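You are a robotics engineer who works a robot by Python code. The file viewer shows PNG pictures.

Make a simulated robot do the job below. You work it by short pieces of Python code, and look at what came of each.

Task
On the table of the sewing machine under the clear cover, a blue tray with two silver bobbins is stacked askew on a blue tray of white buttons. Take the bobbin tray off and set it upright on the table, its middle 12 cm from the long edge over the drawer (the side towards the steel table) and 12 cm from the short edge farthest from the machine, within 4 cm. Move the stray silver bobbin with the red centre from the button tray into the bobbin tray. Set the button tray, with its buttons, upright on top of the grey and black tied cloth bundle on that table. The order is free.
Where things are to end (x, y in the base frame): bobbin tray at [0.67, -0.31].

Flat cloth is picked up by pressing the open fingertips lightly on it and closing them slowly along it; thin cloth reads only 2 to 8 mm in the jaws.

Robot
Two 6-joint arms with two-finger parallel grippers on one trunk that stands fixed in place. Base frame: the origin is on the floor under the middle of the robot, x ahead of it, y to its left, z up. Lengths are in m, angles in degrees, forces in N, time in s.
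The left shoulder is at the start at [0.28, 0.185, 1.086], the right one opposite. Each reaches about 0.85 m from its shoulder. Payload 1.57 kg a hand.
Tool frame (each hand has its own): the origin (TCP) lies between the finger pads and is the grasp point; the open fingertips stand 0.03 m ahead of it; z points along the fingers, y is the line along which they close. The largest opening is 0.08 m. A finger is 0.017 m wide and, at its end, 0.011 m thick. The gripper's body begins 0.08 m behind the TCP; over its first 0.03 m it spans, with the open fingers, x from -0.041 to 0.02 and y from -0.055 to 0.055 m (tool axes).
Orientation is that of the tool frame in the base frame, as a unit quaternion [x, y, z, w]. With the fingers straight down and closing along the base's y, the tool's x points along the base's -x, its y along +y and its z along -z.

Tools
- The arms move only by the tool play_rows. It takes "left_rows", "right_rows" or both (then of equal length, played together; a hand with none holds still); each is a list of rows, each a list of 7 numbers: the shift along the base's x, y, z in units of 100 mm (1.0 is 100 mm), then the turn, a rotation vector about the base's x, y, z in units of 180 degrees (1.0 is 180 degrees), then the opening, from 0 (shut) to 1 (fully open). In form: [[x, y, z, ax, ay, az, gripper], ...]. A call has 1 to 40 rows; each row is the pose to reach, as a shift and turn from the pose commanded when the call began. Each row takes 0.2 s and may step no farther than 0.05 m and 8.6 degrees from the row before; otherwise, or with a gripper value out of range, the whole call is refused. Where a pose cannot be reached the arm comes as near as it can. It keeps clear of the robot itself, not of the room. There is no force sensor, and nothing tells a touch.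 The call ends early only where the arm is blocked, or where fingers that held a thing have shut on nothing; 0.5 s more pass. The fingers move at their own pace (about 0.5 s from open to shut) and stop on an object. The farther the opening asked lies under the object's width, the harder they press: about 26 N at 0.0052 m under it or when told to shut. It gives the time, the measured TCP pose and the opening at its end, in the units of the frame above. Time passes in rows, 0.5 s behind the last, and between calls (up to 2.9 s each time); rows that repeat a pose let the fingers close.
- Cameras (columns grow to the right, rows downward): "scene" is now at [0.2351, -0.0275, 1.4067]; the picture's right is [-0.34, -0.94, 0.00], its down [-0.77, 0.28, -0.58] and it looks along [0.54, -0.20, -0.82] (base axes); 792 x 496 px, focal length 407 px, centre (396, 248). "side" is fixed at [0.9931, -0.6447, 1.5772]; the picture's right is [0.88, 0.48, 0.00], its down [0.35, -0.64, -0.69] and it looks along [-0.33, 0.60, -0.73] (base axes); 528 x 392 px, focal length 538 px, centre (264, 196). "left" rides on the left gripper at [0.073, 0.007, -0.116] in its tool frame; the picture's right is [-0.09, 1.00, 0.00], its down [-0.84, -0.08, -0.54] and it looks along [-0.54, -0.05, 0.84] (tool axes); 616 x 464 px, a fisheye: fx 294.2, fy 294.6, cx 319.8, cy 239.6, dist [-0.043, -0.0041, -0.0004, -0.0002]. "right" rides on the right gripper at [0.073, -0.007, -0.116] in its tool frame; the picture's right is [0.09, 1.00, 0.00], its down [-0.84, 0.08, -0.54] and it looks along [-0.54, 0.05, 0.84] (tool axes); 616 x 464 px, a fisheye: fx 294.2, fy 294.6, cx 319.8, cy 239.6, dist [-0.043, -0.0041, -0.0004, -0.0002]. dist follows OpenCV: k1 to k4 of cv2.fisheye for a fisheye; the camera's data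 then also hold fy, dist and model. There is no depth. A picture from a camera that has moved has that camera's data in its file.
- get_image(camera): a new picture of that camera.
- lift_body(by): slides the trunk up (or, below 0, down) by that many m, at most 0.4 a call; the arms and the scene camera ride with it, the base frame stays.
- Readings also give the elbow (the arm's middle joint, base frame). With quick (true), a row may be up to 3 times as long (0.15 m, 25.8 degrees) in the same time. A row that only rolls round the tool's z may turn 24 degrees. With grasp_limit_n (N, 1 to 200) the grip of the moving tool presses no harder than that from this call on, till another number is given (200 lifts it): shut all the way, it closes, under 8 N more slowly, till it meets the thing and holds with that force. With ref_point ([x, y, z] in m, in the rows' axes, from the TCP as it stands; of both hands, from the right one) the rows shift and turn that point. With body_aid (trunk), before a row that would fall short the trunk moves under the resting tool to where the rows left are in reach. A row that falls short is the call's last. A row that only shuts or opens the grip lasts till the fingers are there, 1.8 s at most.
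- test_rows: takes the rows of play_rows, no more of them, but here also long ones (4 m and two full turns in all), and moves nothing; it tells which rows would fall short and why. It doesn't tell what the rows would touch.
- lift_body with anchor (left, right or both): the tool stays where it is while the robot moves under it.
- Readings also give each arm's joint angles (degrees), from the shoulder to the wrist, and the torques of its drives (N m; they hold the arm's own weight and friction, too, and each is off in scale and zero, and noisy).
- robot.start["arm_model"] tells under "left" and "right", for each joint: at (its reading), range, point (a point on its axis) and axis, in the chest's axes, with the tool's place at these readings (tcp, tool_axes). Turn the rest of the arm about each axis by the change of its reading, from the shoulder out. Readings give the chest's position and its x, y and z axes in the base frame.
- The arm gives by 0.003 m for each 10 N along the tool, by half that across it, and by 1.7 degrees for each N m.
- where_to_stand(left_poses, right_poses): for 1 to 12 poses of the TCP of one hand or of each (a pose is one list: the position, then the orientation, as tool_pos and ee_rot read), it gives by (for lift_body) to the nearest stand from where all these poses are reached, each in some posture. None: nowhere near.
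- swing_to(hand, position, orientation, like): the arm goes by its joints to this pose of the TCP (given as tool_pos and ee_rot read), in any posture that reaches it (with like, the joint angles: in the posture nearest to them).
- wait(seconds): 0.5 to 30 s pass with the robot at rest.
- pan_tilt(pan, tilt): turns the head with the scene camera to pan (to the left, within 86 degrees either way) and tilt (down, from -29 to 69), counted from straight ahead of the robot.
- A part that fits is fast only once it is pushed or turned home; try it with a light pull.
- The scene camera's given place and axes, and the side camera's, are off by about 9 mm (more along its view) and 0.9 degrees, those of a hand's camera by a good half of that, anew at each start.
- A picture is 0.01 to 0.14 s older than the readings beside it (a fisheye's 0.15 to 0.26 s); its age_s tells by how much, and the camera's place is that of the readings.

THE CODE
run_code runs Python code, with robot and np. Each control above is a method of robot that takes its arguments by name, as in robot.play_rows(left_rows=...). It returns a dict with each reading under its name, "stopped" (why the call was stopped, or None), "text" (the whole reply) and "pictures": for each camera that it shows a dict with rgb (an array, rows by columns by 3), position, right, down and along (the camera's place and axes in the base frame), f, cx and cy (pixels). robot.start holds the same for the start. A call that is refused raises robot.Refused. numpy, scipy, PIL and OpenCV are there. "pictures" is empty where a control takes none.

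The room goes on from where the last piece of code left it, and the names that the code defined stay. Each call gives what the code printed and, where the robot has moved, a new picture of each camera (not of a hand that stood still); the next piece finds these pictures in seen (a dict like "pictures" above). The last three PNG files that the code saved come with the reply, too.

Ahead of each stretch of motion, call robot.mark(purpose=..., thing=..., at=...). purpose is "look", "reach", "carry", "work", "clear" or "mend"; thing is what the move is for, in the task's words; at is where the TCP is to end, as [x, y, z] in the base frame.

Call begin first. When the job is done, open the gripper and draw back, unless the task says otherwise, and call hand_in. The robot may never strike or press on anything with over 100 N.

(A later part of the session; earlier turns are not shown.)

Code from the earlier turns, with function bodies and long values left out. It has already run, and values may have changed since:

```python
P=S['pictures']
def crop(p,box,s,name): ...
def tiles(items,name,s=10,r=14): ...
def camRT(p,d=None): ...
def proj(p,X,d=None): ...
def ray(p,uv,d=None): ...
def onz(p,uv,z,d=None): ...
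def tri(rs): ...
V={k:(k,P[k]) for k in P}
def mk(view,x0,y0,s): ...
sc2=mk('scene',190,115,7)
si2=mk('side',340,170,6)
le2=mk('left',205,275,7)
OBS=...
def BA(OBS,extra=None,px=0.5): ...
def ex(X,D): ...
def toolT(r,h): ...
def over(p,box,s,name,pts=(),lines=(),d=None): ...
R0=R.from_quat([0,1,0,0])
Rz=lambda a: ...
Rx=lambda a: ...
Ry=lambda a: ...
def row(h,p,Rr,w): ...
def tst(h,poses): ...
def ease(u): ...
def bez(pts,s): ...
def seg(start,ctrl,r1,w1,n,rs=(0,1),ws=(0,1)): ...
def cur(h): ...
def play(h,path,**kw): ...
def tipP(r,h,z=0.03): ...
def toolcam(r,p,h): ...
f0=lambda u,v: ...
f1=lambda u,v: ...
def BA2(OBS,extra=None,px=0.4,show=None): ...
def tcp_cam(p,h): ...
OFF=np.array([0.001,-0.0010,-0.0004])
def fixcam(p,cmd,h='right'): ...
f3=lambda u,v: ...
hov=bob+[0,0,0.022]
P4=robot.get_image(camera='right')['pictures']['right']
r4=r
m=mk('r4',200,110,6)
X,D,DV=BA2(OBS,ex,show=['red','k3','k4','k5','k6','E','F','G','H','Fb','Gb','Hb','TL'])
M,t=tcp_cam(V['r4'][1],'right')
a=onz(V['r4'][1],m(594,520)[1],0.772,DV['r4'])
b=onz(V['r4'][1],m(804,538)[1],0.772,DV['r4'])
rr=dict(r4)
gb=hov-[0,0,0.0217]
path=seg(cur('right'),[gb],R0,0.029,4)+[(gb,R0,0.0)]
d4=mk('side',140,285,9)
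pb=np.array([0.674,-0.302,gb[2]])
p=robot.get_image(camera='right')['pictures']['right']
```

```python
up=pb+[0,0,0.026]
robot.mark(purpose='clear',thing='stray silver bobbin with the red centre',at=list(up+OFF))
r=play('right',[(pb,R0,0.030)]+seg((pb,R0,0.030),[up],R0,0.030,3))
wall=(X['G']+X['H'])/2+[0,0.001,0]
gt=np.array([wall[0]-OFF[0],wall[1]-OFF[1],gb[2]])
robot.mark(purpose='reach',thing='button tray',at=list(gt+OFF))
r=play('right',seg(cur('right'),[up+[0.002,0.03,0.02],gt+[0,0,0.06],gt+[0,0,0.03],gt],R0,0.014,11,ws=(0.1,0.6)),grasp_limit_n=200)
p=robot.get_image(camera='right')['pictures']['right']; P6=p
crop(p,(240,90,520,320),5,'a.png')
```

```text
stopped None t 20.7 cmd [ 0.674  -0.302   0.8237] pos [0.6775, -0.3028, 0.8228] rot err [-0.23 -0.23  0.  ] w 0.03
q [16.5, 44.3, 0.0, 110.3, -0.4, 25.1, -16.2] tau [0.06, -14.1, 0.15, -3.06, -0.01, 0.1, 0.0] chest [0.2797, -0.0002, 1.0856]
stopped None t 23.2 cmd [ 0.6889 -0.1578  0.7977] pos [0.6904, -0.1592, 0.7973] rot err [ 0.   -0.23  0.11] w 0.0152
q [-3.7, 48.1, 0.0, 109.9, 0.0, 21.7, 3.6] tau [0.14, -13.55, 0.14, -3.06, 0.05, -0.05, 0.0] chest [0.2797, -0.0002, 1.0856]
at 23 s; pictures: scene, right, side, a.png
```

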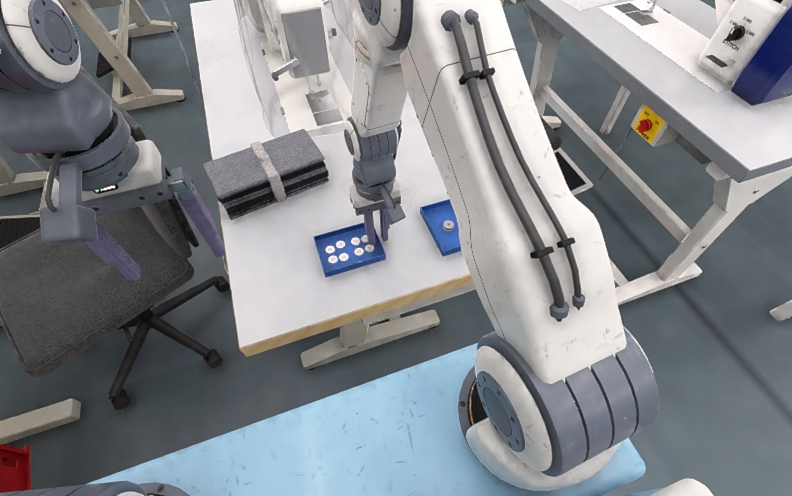

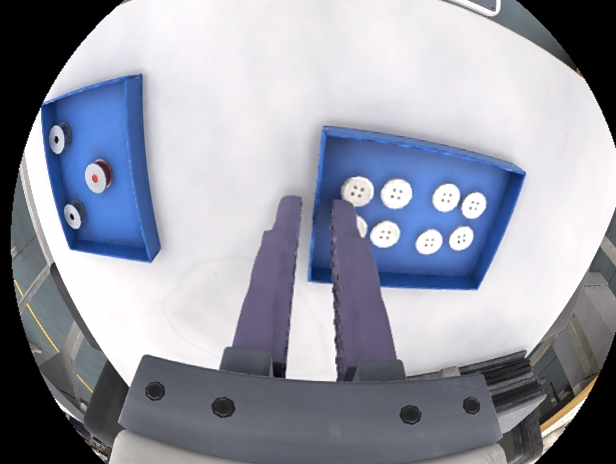

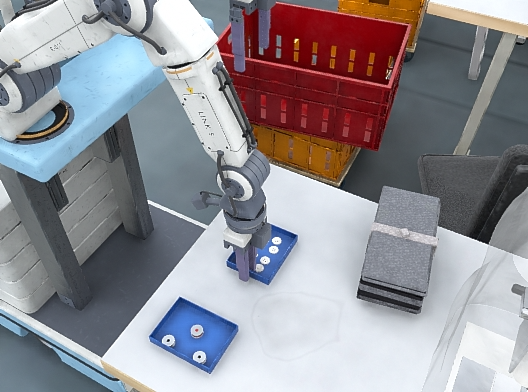

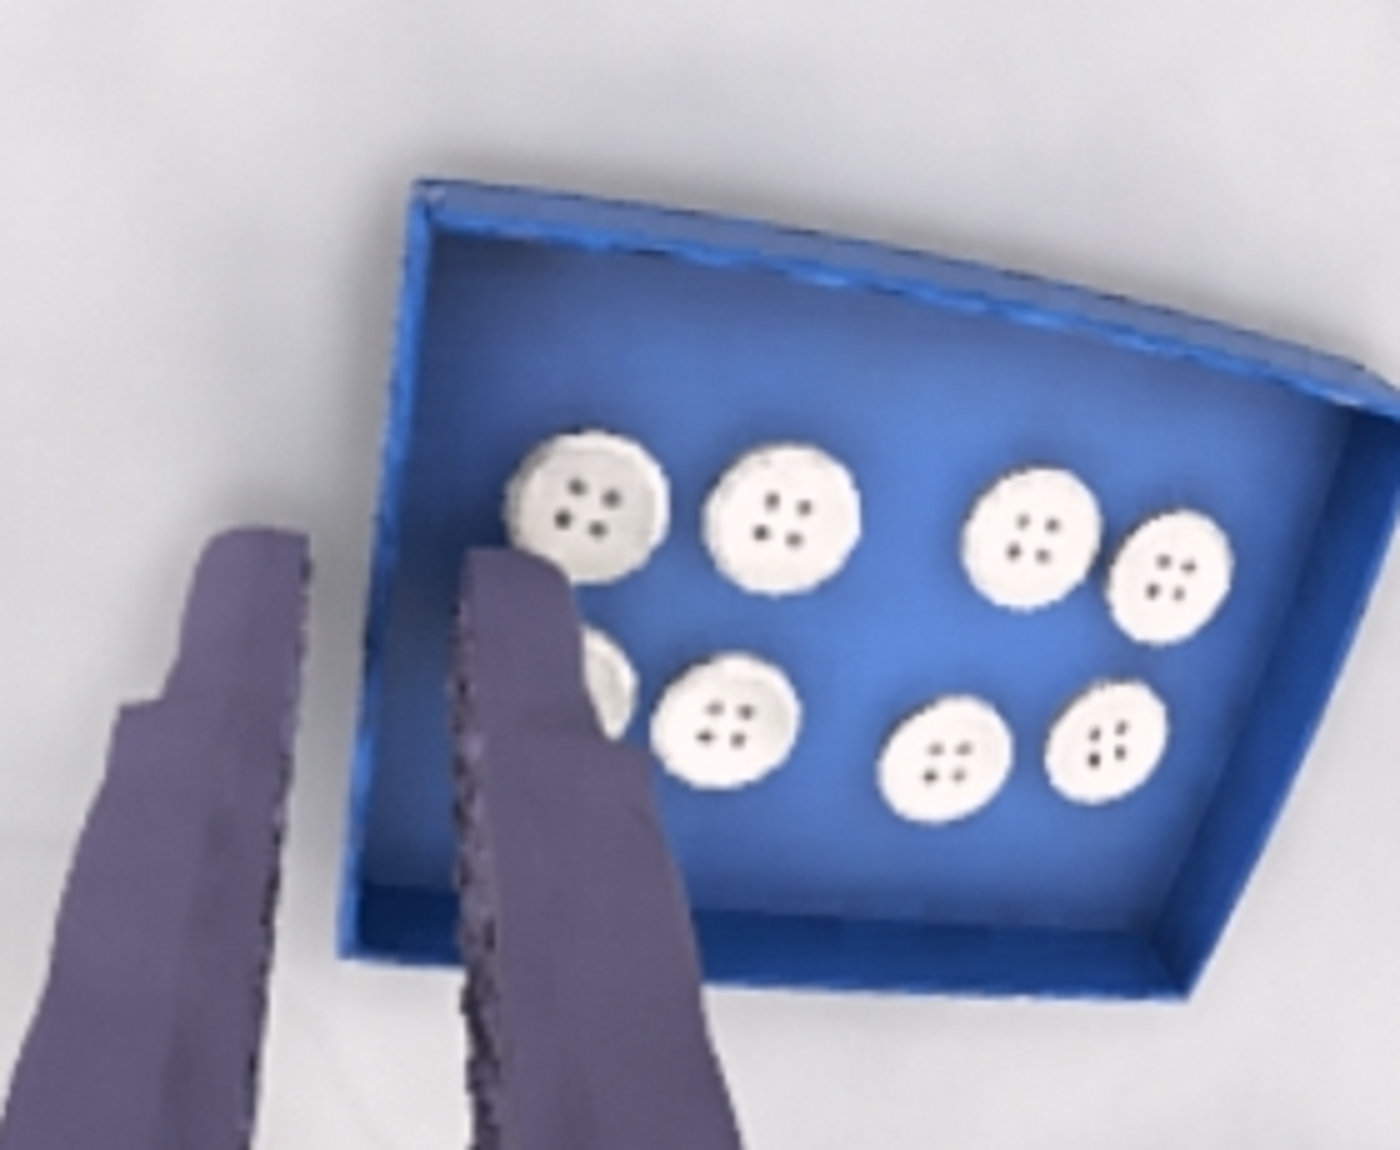

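```python
U=np.array([X['U%d'%i] for i in(1,2,3,4)]); cU=U.mean(0); print(U.round(4),cU,X['knot'])
u=(U[0]-U[1]+U[3]-U[2]); u[2]=0; Lh=np.linalg.norm(u)/4; u/=np.linalg.norm(u); v=np.array([u[1],-u[0],0]); Wh=((U[0]+U[1]-U[2]-U[3])@v)/4
yaw=np.degrees(np.arctan2(v[1],v[0]))-90; print(u,v,Lh,Wh,yaw)
cT=cU-0.061*u
Rp=Rz(yaw)*R0
pt=cT-0.0585*v-OFF; pt[2]=gt[2]+(cU[2]-0.7598)
hv=pt+[0,0,0.014]; print(pt)
carry=seg((gt,R0,0.0),[gt+[0,0,0.09],gt+[0.03,0.02,0.14],hv+[0,0,0.04],hv],Rp,0.0,20,rs=(0.06,0.94))
corn=np.array([[x,y,0.0375] for x in np.linspace(-.0445,.0445,5) for y in np.linspace(-.012,.118,7)])
prev=(gt,R0)
for p_,r_,w_ in carry:
    c=p_+r_.apply(corn); d=c-cU
    dist=np.linalg.norm(np.c_[np.maximum(abs(d@u)-Lh,0),np.maximum(abs(d@v)-Wh,0),np.maximum(d[:,2],0)],axis=1).min()
    print(p_.round(3),round(dist,3),round(c[:,0].max(),3),round(np.linalg.norm(p_-prev[0]),3),round(np.degrees((r_*prev[1].inv()).magnitude()),1)); prev=(p_,r_)
print(robot.test_rows(right_rows=[row('right',*q) for q in carry+[(pt,Rp,0.0),(pt+[0,0,0.03],Rp,0.0)]])['text'])
rect=[cT+a*0.0445*u+b*0.0595*v for a,b in[(1,1),(1,-1),(-1,-1),(-1,1),(1,1)]]
over(seen['side'],(340,170,460,330),6,'a.png',lines=[rect],d=D['side'])
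```

```text
[[ 0.951   0.1307  0.8317]
 [ 0.9919 -0.088   0.8304]
 [ 0.8858 -0.1083  0.8292]
 [ 0.8429  0.1106  0.8317]] [0.91791042 0.01123985 0.83075468] [0.91917773 0.01069501 0.83913877]
[-0.18791317  0.98218564  0.        ] [0.98218564 0.18791317 0.        ] 0.11136970056738968 0.05449754038451296 -79.16897579846835
[ 0.87091526 -0.05866639  0.86865468]
[ 0.689 -0.158  0.8  ] 0.136 0.733 0.003 0.0
[ 0.689 -0.158  0.808] 0.136 0.734 0.007 0.0
[ 0.69  -0.157  0.819] 0.135 0.734 0.011 0.1
[ 0.691 -0.156  0.832] 0.126 0.744 0.014 3.9
[ 0.694 -0.154  0.848] 0.115 0.756 0.016 4.7
[ 0.7   -0.151  0.863] 0.1 0.772 0.017 5.4
[ 0.709 -0.146  0.878] 0.082 0.791 0.018 5.9
[ 0.722 -0.139  0.891] 0.064 0.814 0.019 6.3
[ 0.738 -0.13   0.902] 0.049 0.839 0.021 6.6
[ 0.757 -0.119  0.909] 0.042 0.867 0.023 6.7
[ 0.778 -0.108  0.913] 0.045 0.894 0.025 6.7
[ 0.8   -0.096  0.914] 0.046 0.921 0.025 6.6
[ 0.821 -0.085  0.913] 0.044 0.945 0.023 6.3
[ 0.839 -0.076  0.909] 0.04 0.964 0.021 5.9
[ 0.853 -0.068  0.903] 0.035 0.979 0.017 5.4
[ 0.862 -0.063  0.898] 0.029 0.988 0.012 4.7
[ 0.868 -0.06   0.892] 0.024 0.992 0.008 3.9
[ 0.87  -0.059  0.887] 0.019 0.994 0.006 0.1
[ 0.871 -0.059  0.884] 0.016 0.995 0.003 0.0
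[ 0.871 -0.059  0.883] 0.014 0.995 0.001 0.0
every row is in reach
at 23 s; pictures: scene, side, a.png
```

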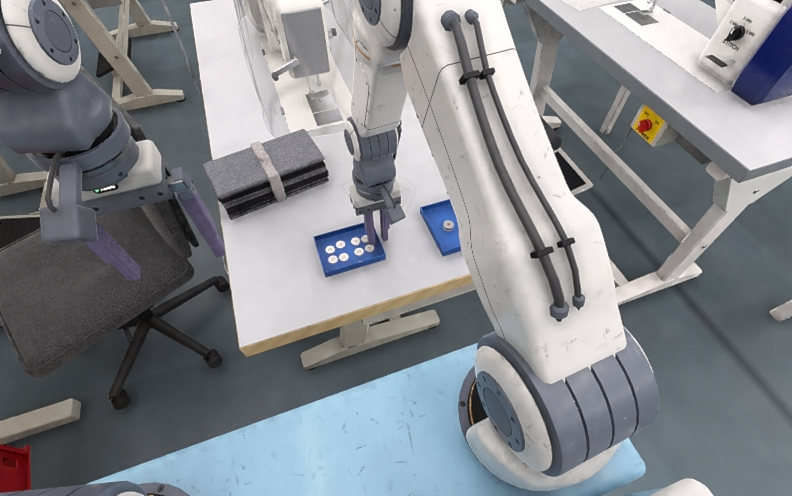

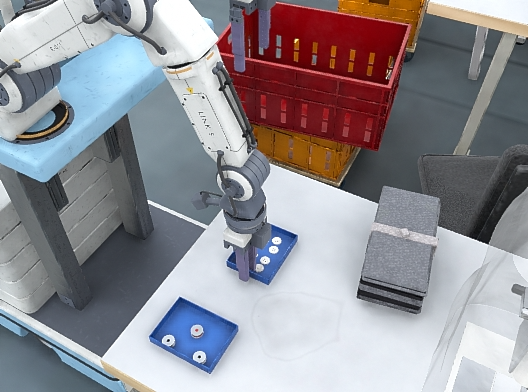

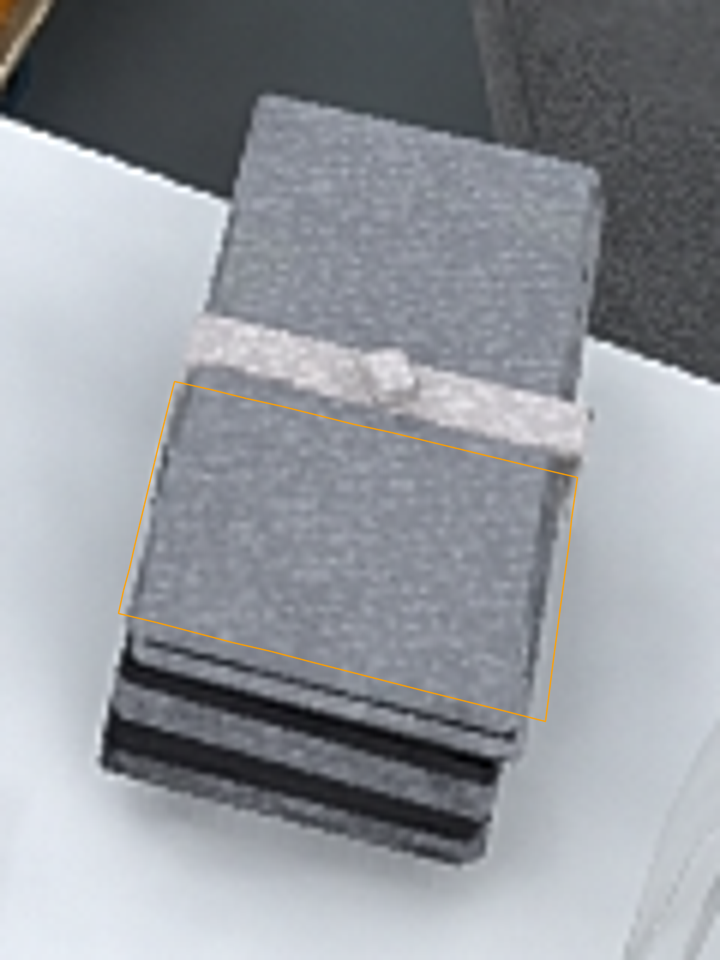

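```python
robot.mark(purpose='reach',thing='button tray',at=list(gt+OFF))
r=play('right',[(gt,R0,0.0)])
if r['stopped'] is None and r['right_width']<0.003:
    robot.mark(purpose='carry',thing='button tray',at=list(pt+OFF))
    r=play('right',carry)
p=robot.get_image(camera='right')['pictures']['right']; P7=p; r7=r
print(tcp_cam(p,'right')[1])
crop(p,(240,90,520,320),5,'a.png')
crop(p,(230,0,600,340),4,'b.png')
```

```text
stopped None t 23.8 cmd [ 0.6889 -0.1578  0.7977] pos [0.6905, -0.1592, 0.7972] rot err [ 0.   -0.23  0.11] w 0.0009
q [-3.7, 48.1, 0.0, 109.9, 0.0, 21.7, 3.6] tau [0.02, -13.96, 0.17, -2.79, -0.04, 0.0, 0.02] chest [0.2797, -0.0002, 1.0856]
stopped None t 28.1 cmd [ 0.8709 -0.0587  0.8827] pos [0.8726, -0.0591, 0.8822] rot err [-0.31 -0.19  0.36] w 0.0009
q [-12.1, 68.5, 0.0, 41.4, -0.3, 70.1, 91.1] tau [0.23, -18.59, 0.13, -5.84, 0.03, -0.11, -0.04] chest [0.2797, -0.0002, 1.0856]
[ 0.87325898 -0.05915468  0.88234825]
at 28 s; pictures: scene, right, side, a.png, b.png
```

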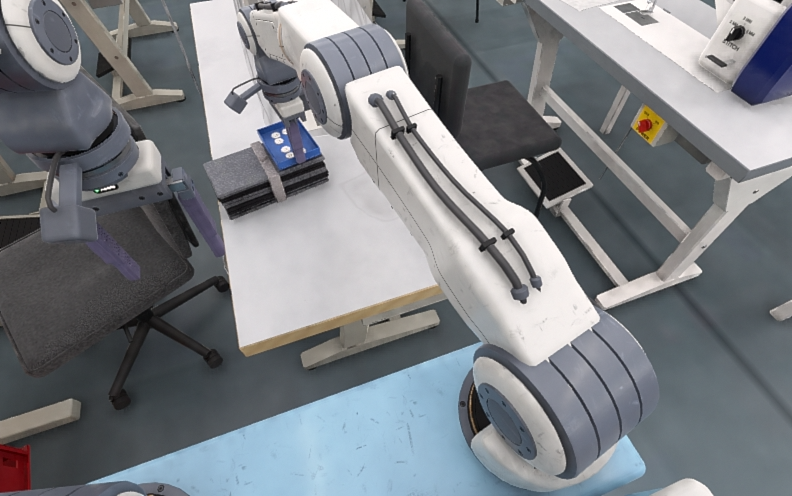

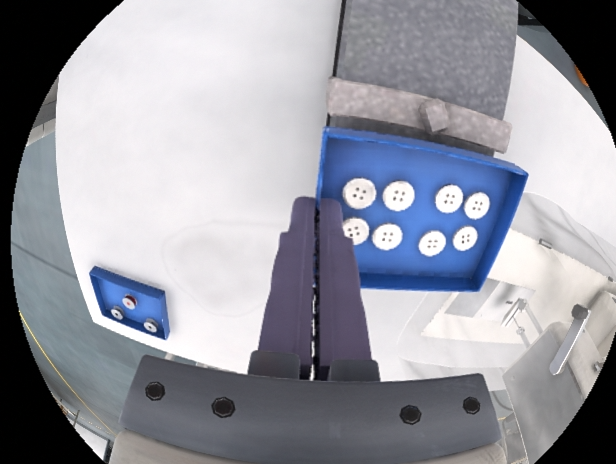

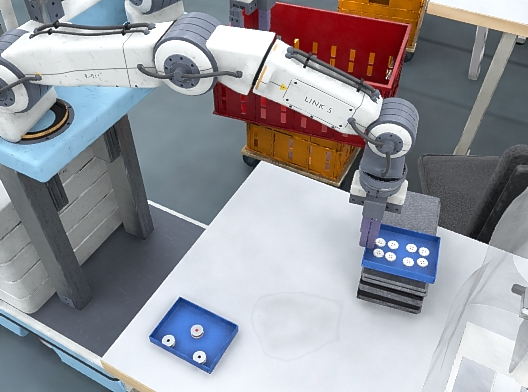

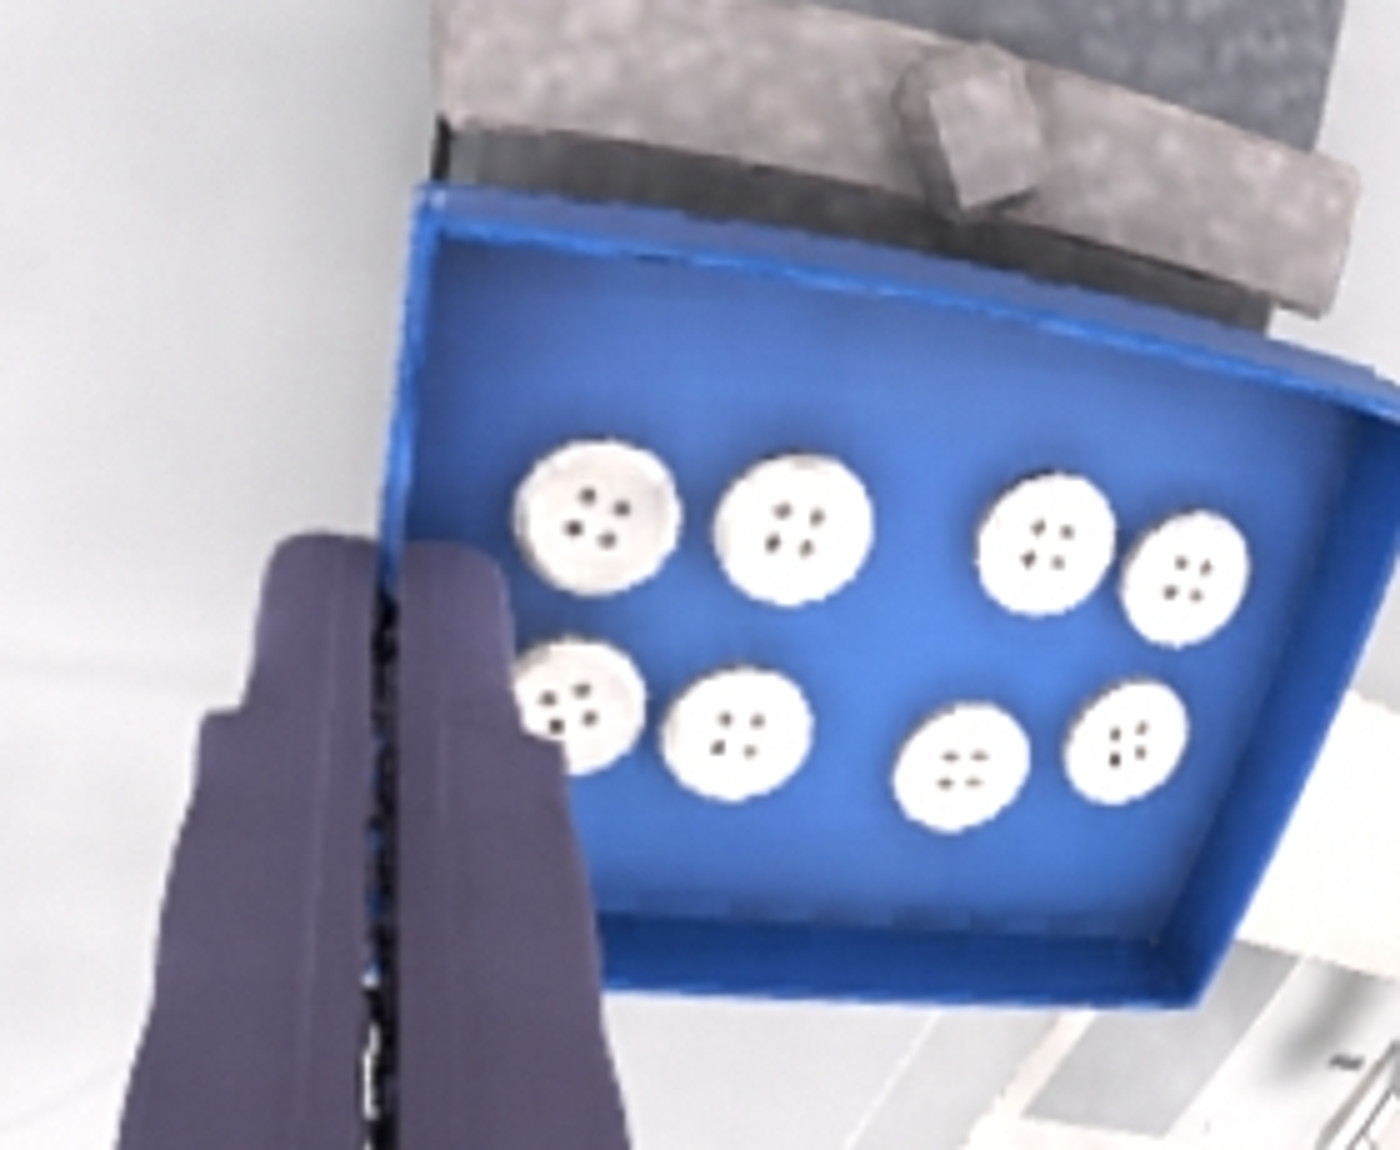

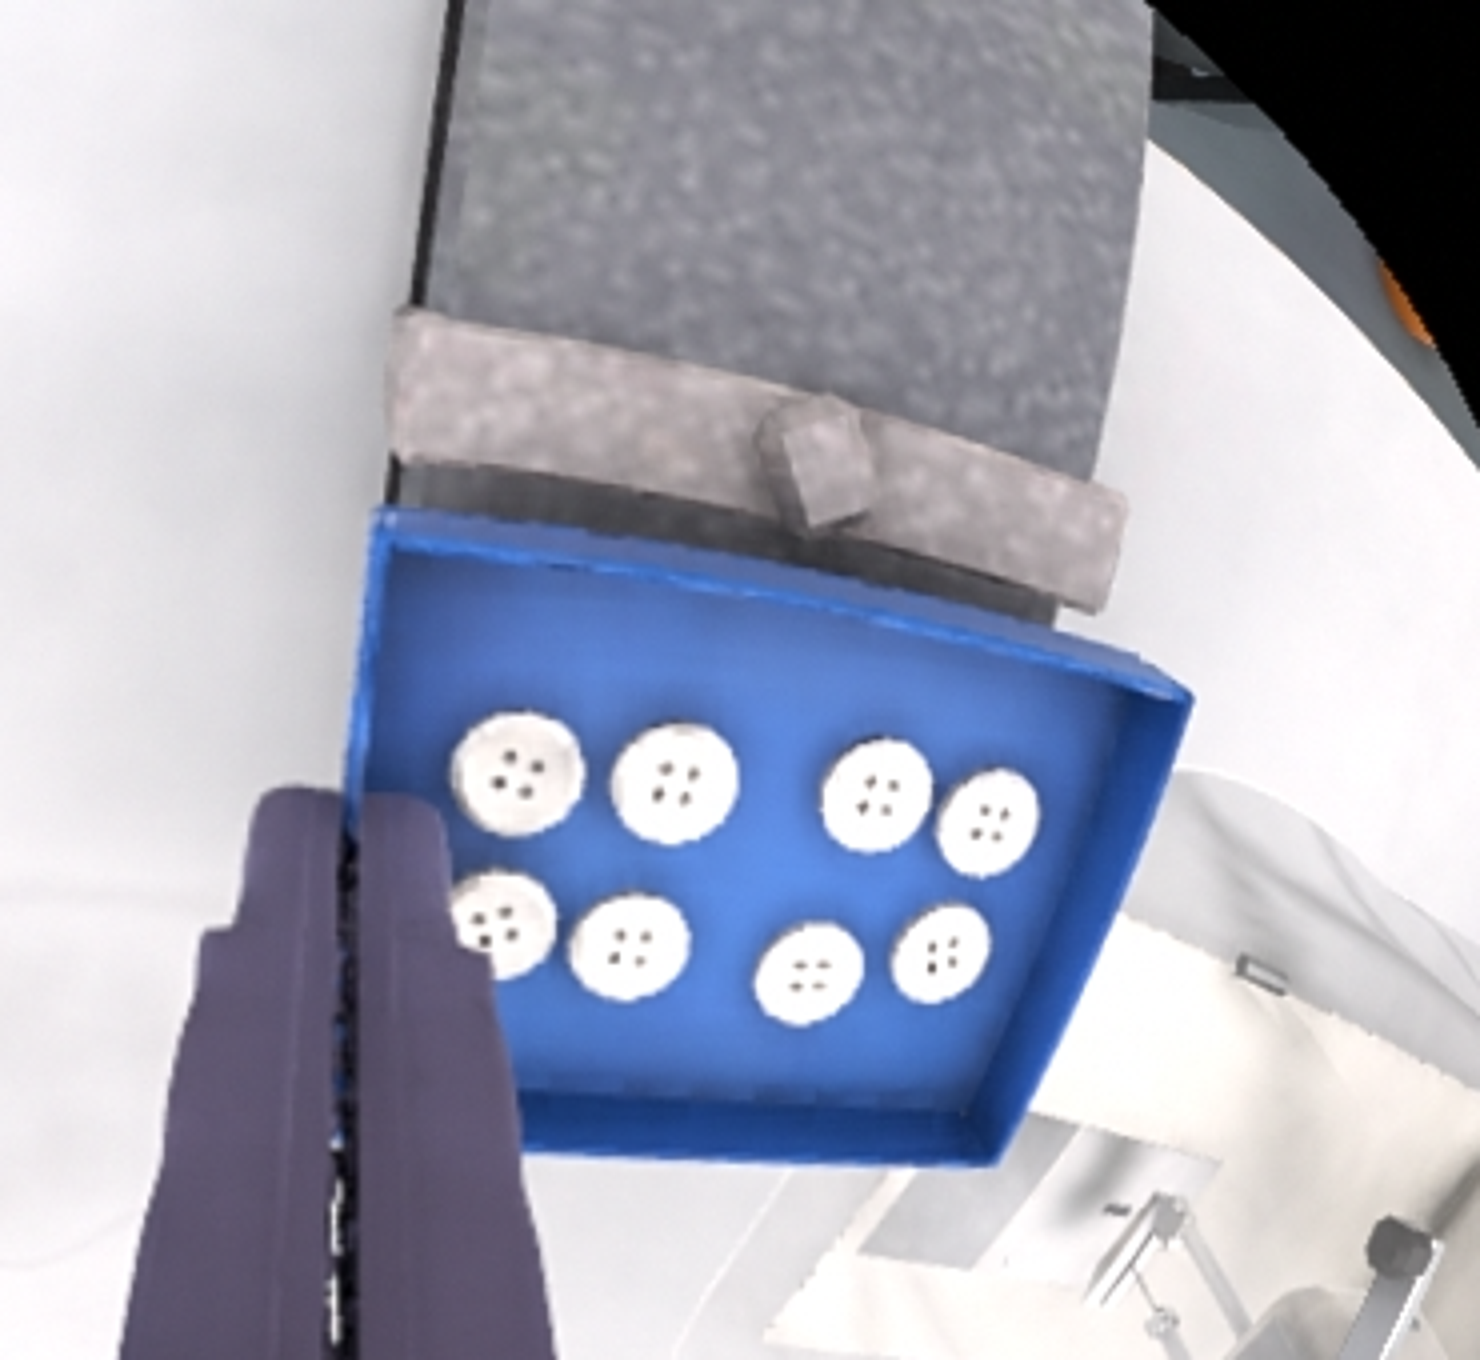

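```python
V['r7']=('right',P7); m=mk('r7',230,0,4)
st={'nl':[m(397,315),sc2(552,437),le2(497,337),si2(197,312)],'nr':[m(392,460),sc2(625,415),le2(420,345),si2(185,355)],
'fl':[m(1128,500),sc2(420,203),le2(640,580),si2(590,405)],'fr':[m(1103,612),sc2(483,182),le2(568,592),si2(585,448)],'knot':[m(828,467),sc2(515,295),si2(388,372),le2(545,490)]}
M,t=tcp_cam(P7,'right')
for n,o in st.items():
    q=tri([ray(V[v_][1],uv,D[V[v_][0]]) for v_,uv in o]); print(n,q.round(4),(M.T@(q-t)).round(4),[float(np.linalg.norm(proj(V[v_][1],q,D[V[v_][0]])-uv).round(1)) for v_,uv in o])
for uv,z in [((812,537),0.834),((812,526),0.839),((435,300),0.8305),((1092,475),0.8305),((1055,615),0.8305)]:
    print((M.T@(onz(P7,m(*uv)[1],z,D['right'])-t)).round(4))
for uv in [(1194,700),(998,1166),(372,538)]:
    print('rim',(M.T@(onz(P7,m(*uv)[1],t[2]-0.02,D['right'])-t)).round(4))
```

```text
nl [0.86   0.0097 0.8349] [0.0703 0.0001 0.0472] [0.5, 0.6, 0.6, 0.3]
nr [ 0.8635 -0.0104  0.8348] [ 0.0499 -0.0003  0.0473] [3.3, 0.5, 0.8, 0.9]
fl [0.975  0.0302 0.8342] [0.0683 0.1169 0.0483] [1.2, 0.4, 1.0, 0.5]
fr [0.9774 0.0104 0.8363] [0.0483 0.1155 0.0462] [1.5, 0.5, 1.6, 1.3]
knot [0.92   0.0108 0.8388] [0.0598 0.0592 0.0435] [2.8, 0.5, 0.6, 0.6]
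[0.048  0.0626 0.0484]
[0.0504 0.0601 0.0434]
[0.0727 0.0049 0.0516]
[0.0698 0.1119 0.052 ]
[0.0447 0.1112 0.0521]
rim [0.0442 0.119  0.0202]
rim [-0.0445  0.1192  0.0205]
rim [ 0.0444 -0.001   0.0199]
at 28 s; pictures: none, as the robot has not moved
```

```python
pt2=pt-0.001*u-0.0005*v
robot.mark(purpose='carry',thing='button tray',at=list(pt2+OFF))
r=play('right',seg(cur('right'),[pt2],Rp,0.0,5))
p=robot.get_image(camera='right')['pictures']['right']; P8=p
crop(p,(230,0,600,340),4,'a.png')
crop(seen['side'],(340,190,460,330),7,'b.png')
```

```text
stopped None t 29.5 cmd [ 0.8706 -0.0597  0.8687] pos [0.8716, -0.0606, 0.8685] rot err [-0.31 -0.19  0.36] w 0.0009
q [-12.0, 69.5, 0.0, 42.1, -0.3, 68.3, 91.0] tau [-0.06, -18.12, 0.15, -4.97, 0.01, -0.13, 0.01] chest [0.2797, -0.0002, 1.0856]
at 29 s; pictures: scene, right, side, a.png, b.png
```

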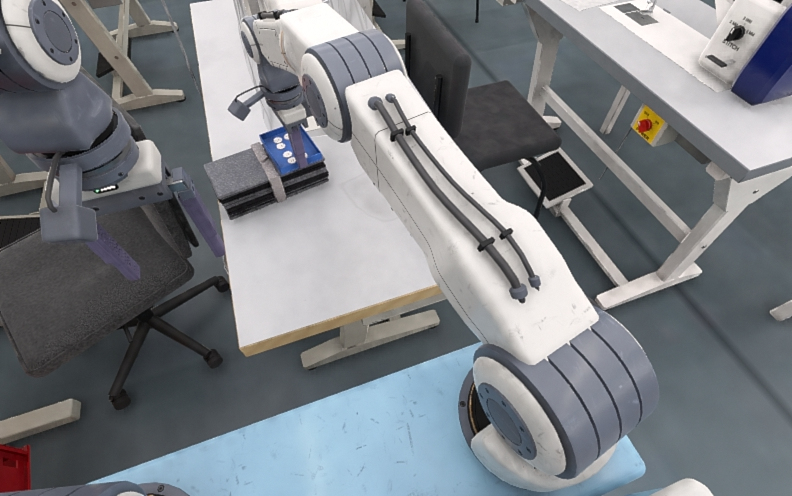

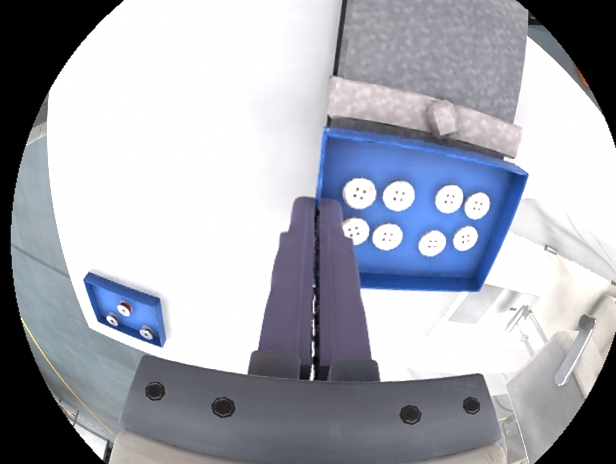

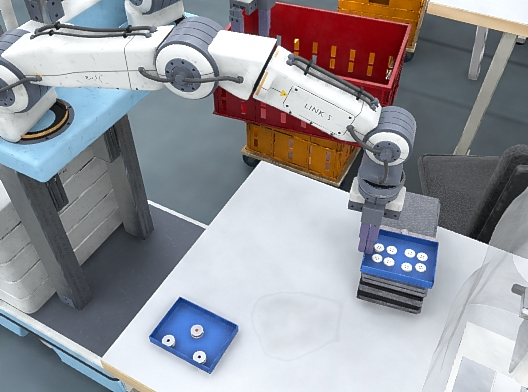

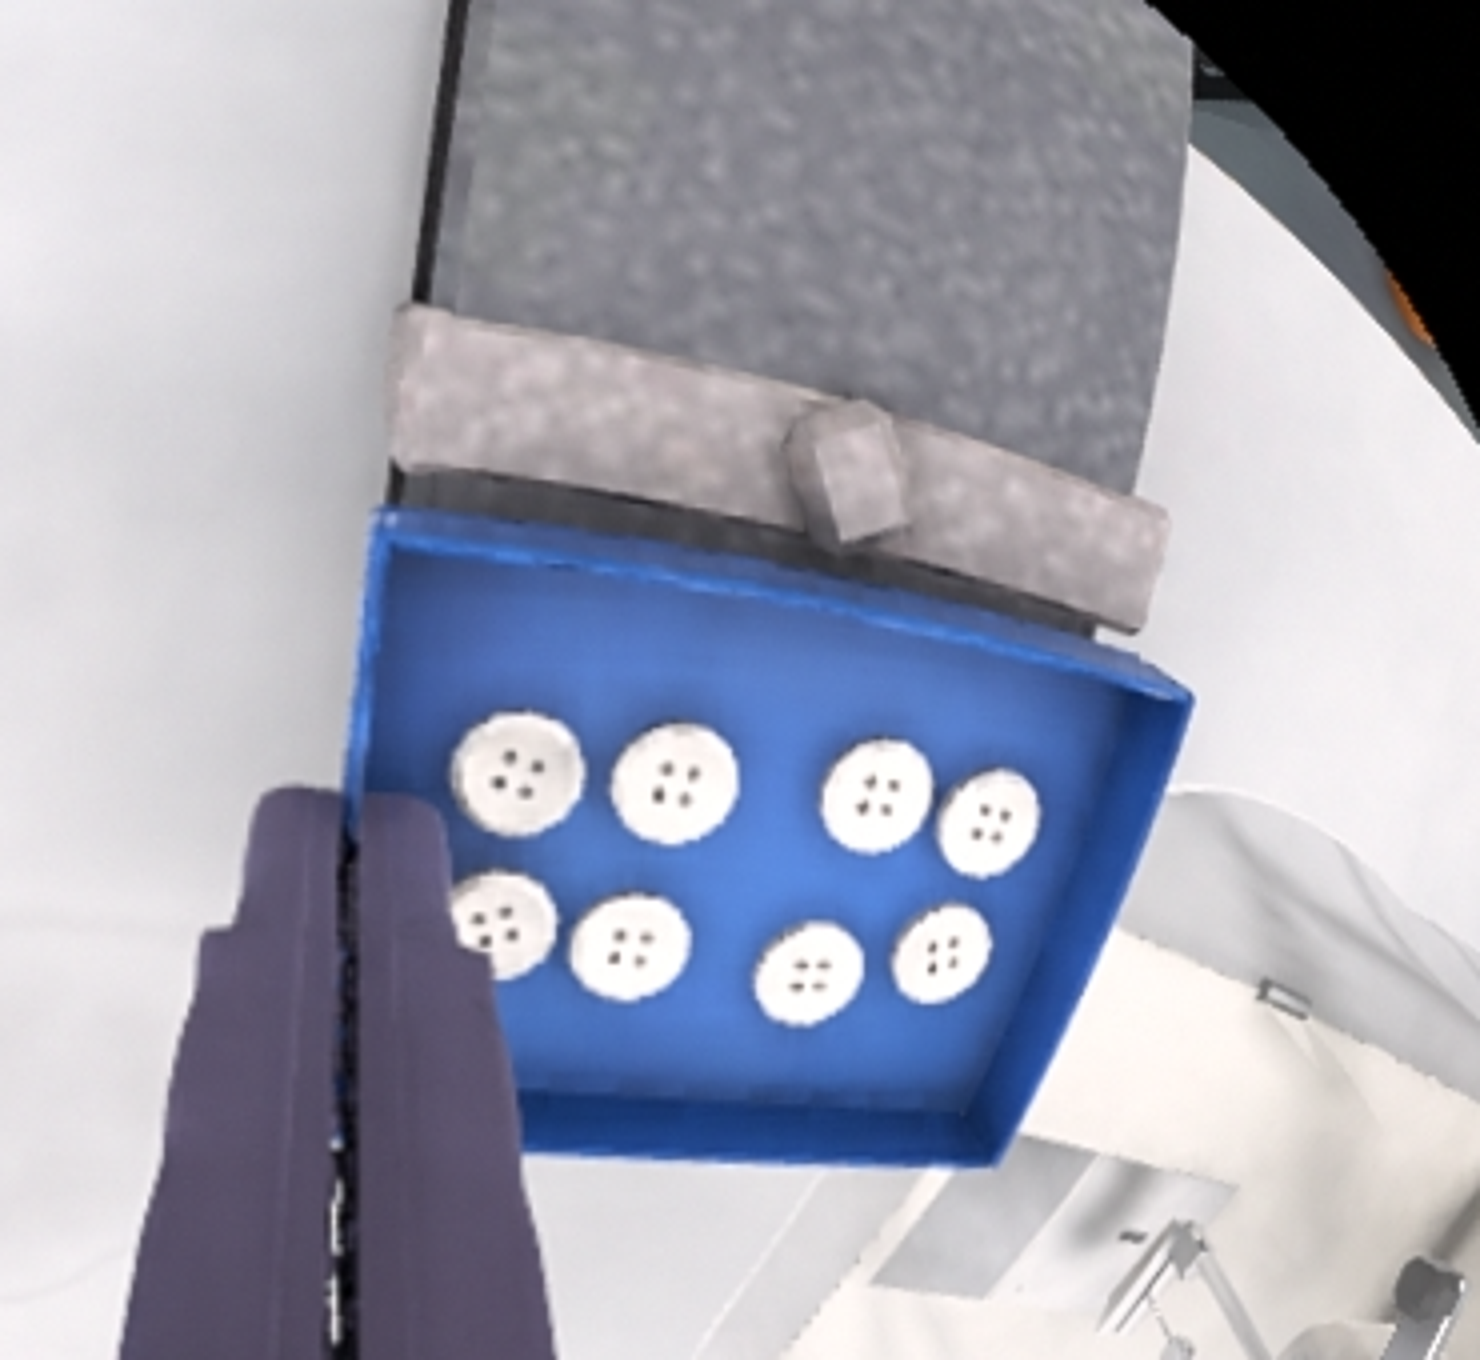

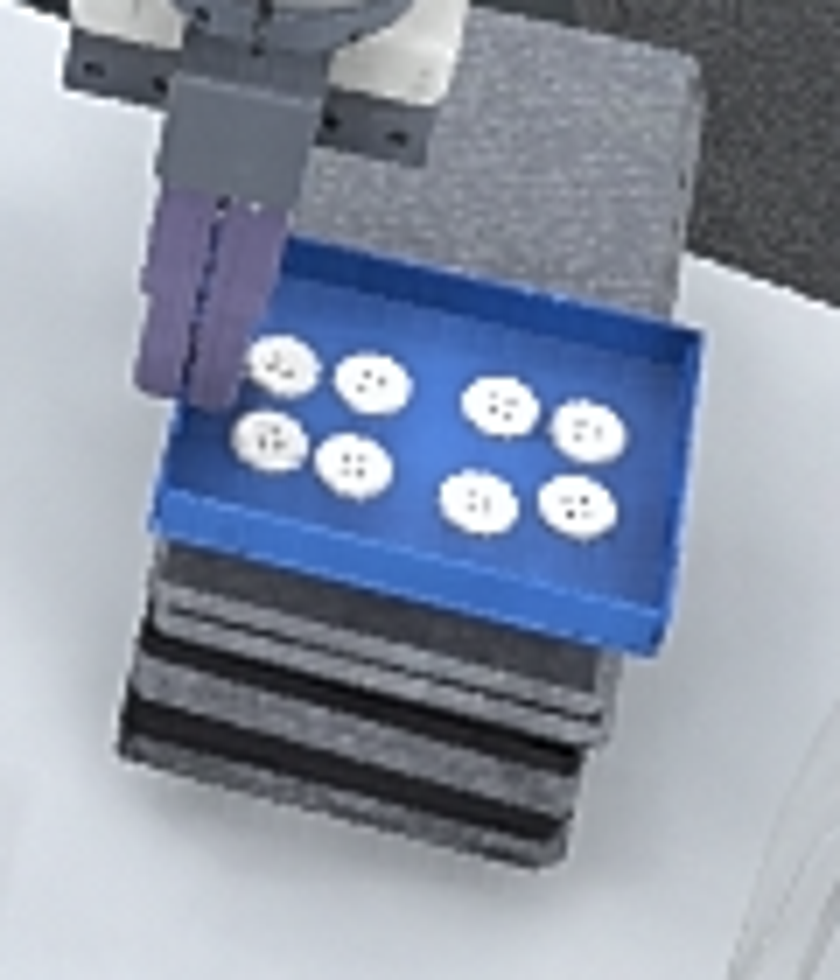

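```python
over(seen['side'],(340,210,460,330),8,'a.png',lines=[rect],d=D['side'])
crop(seen['scene'],(235,105,345,215),9,'b.png')
pl=robot.get_image(camera='left')['pictures']['left']
crop(pl,(205,285,325,385),9,'c.png')
```

```text
at 29 s; pictures: a.png, b.png, c.png
```

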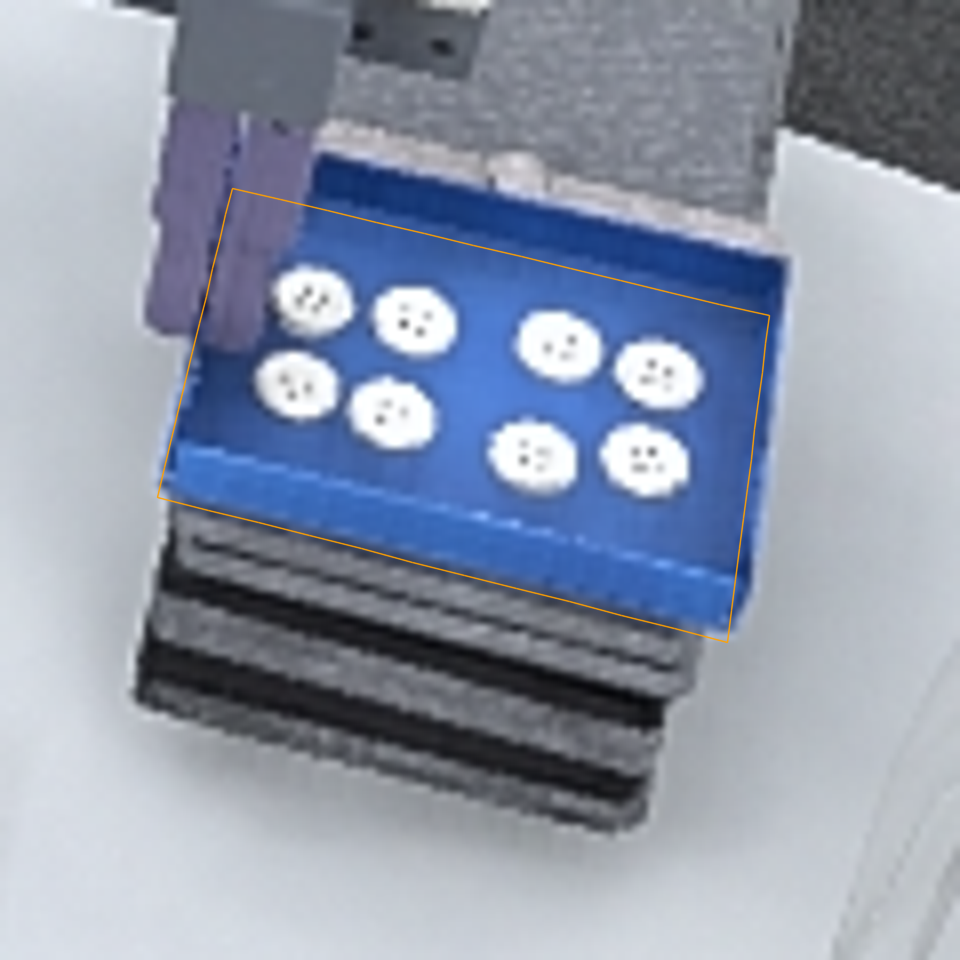

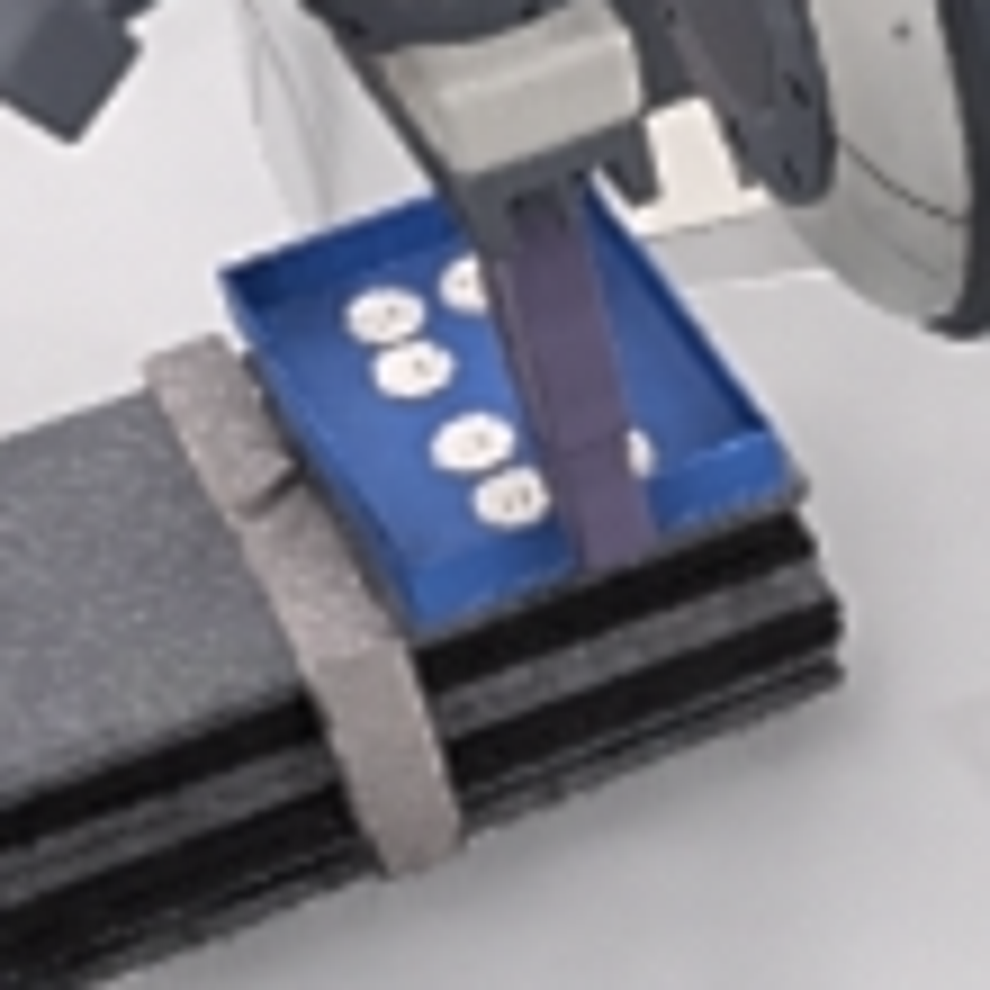

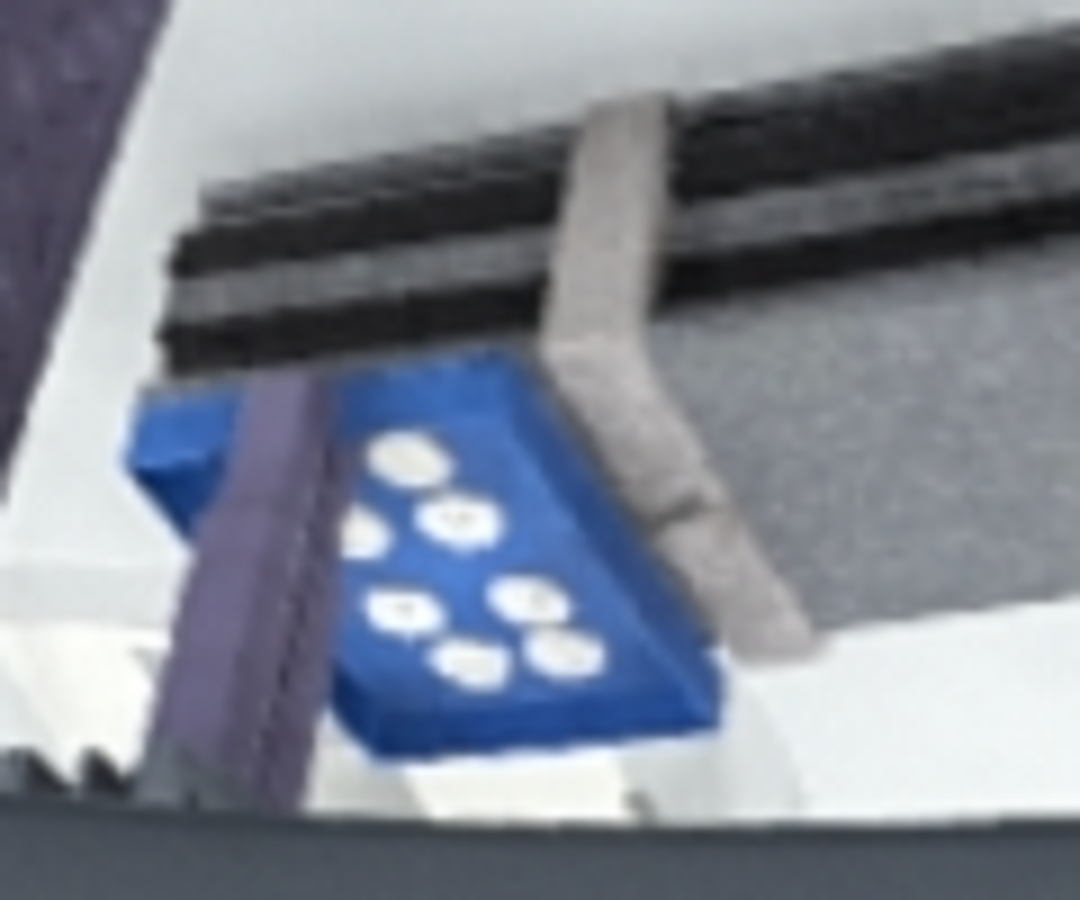

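```python
end=np.array([0.74,-0.11,1.01])
robot.mark(purpose='clear',thing='button tray',at=list(end))
path=[(pt2,Rp,0.013)]+seg((pt2,Rp,0.013),[pt2+[0,0,0.05],pt2+[0,0,0.10],end],Rp,0.08,10,ws=(0.3,1))
t_=robot.test_rows(right_rows=[row('right',*q) for q in path])['text']; print(t_)
if t_.startswith('every row'): r=play('right',path)
```

```text
every row is in reach
stopped None t 32.5 cmd [ 0.74 -0.11  1.01] pos [0.7404, -0.1108, 1.0104] rot err [-0.47 -0.21 -0.28] w 0.0802
q [-9.3, 30.3, 0.0, 90.1, -0.4, 59.5, 88.9] tau [-0.02, -13.03, 0.14, -5.41, -0.03, 0.09, 0.02] chest [0.2797, -0.0002, 1.0856]
at 32 s; pictures: scene, right, side
```

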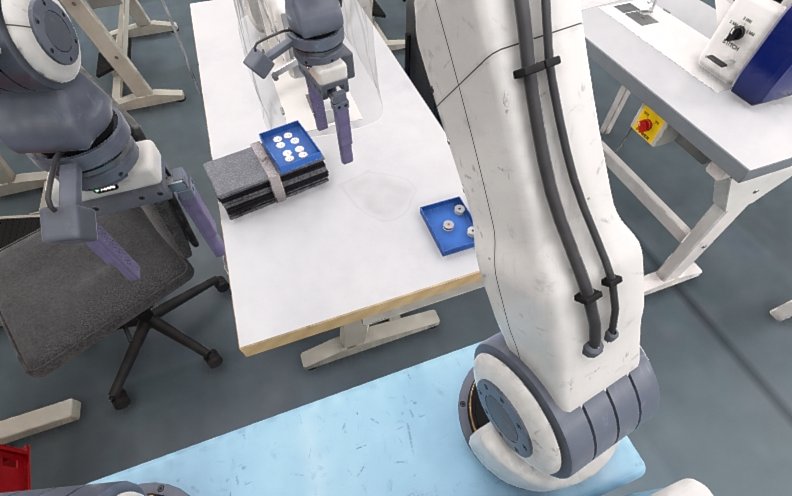

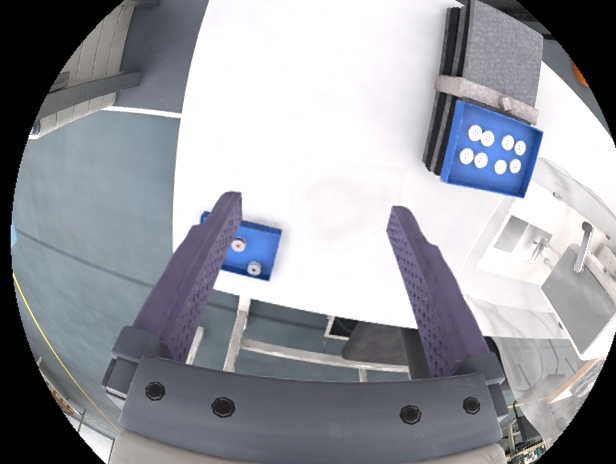

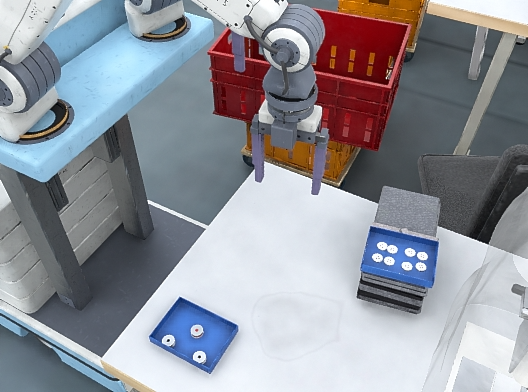

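```python
ps=robot.get_image(camera='side')['pictures']['side']
crop(ps,(340,210,460,330),8,'a.png')
crop(seen['right'],(410,50,560,210),6,'b.png')
crop(ps,(140,285,250,385),9,'c.png')
c=np.mean([onz(ps,d4(*uv)[1],0.777,D['side']) for uv in [(357,101),(882,365),(632,765),(80,462)]],0)
print(c,c-X['TR'])
```

```text
[ 0.67298425 -0.30867434  0.777     ] [0.11254391 0.11005412 0.01764755]
at 32 s; pictures: a.png, b.png, c.png
```

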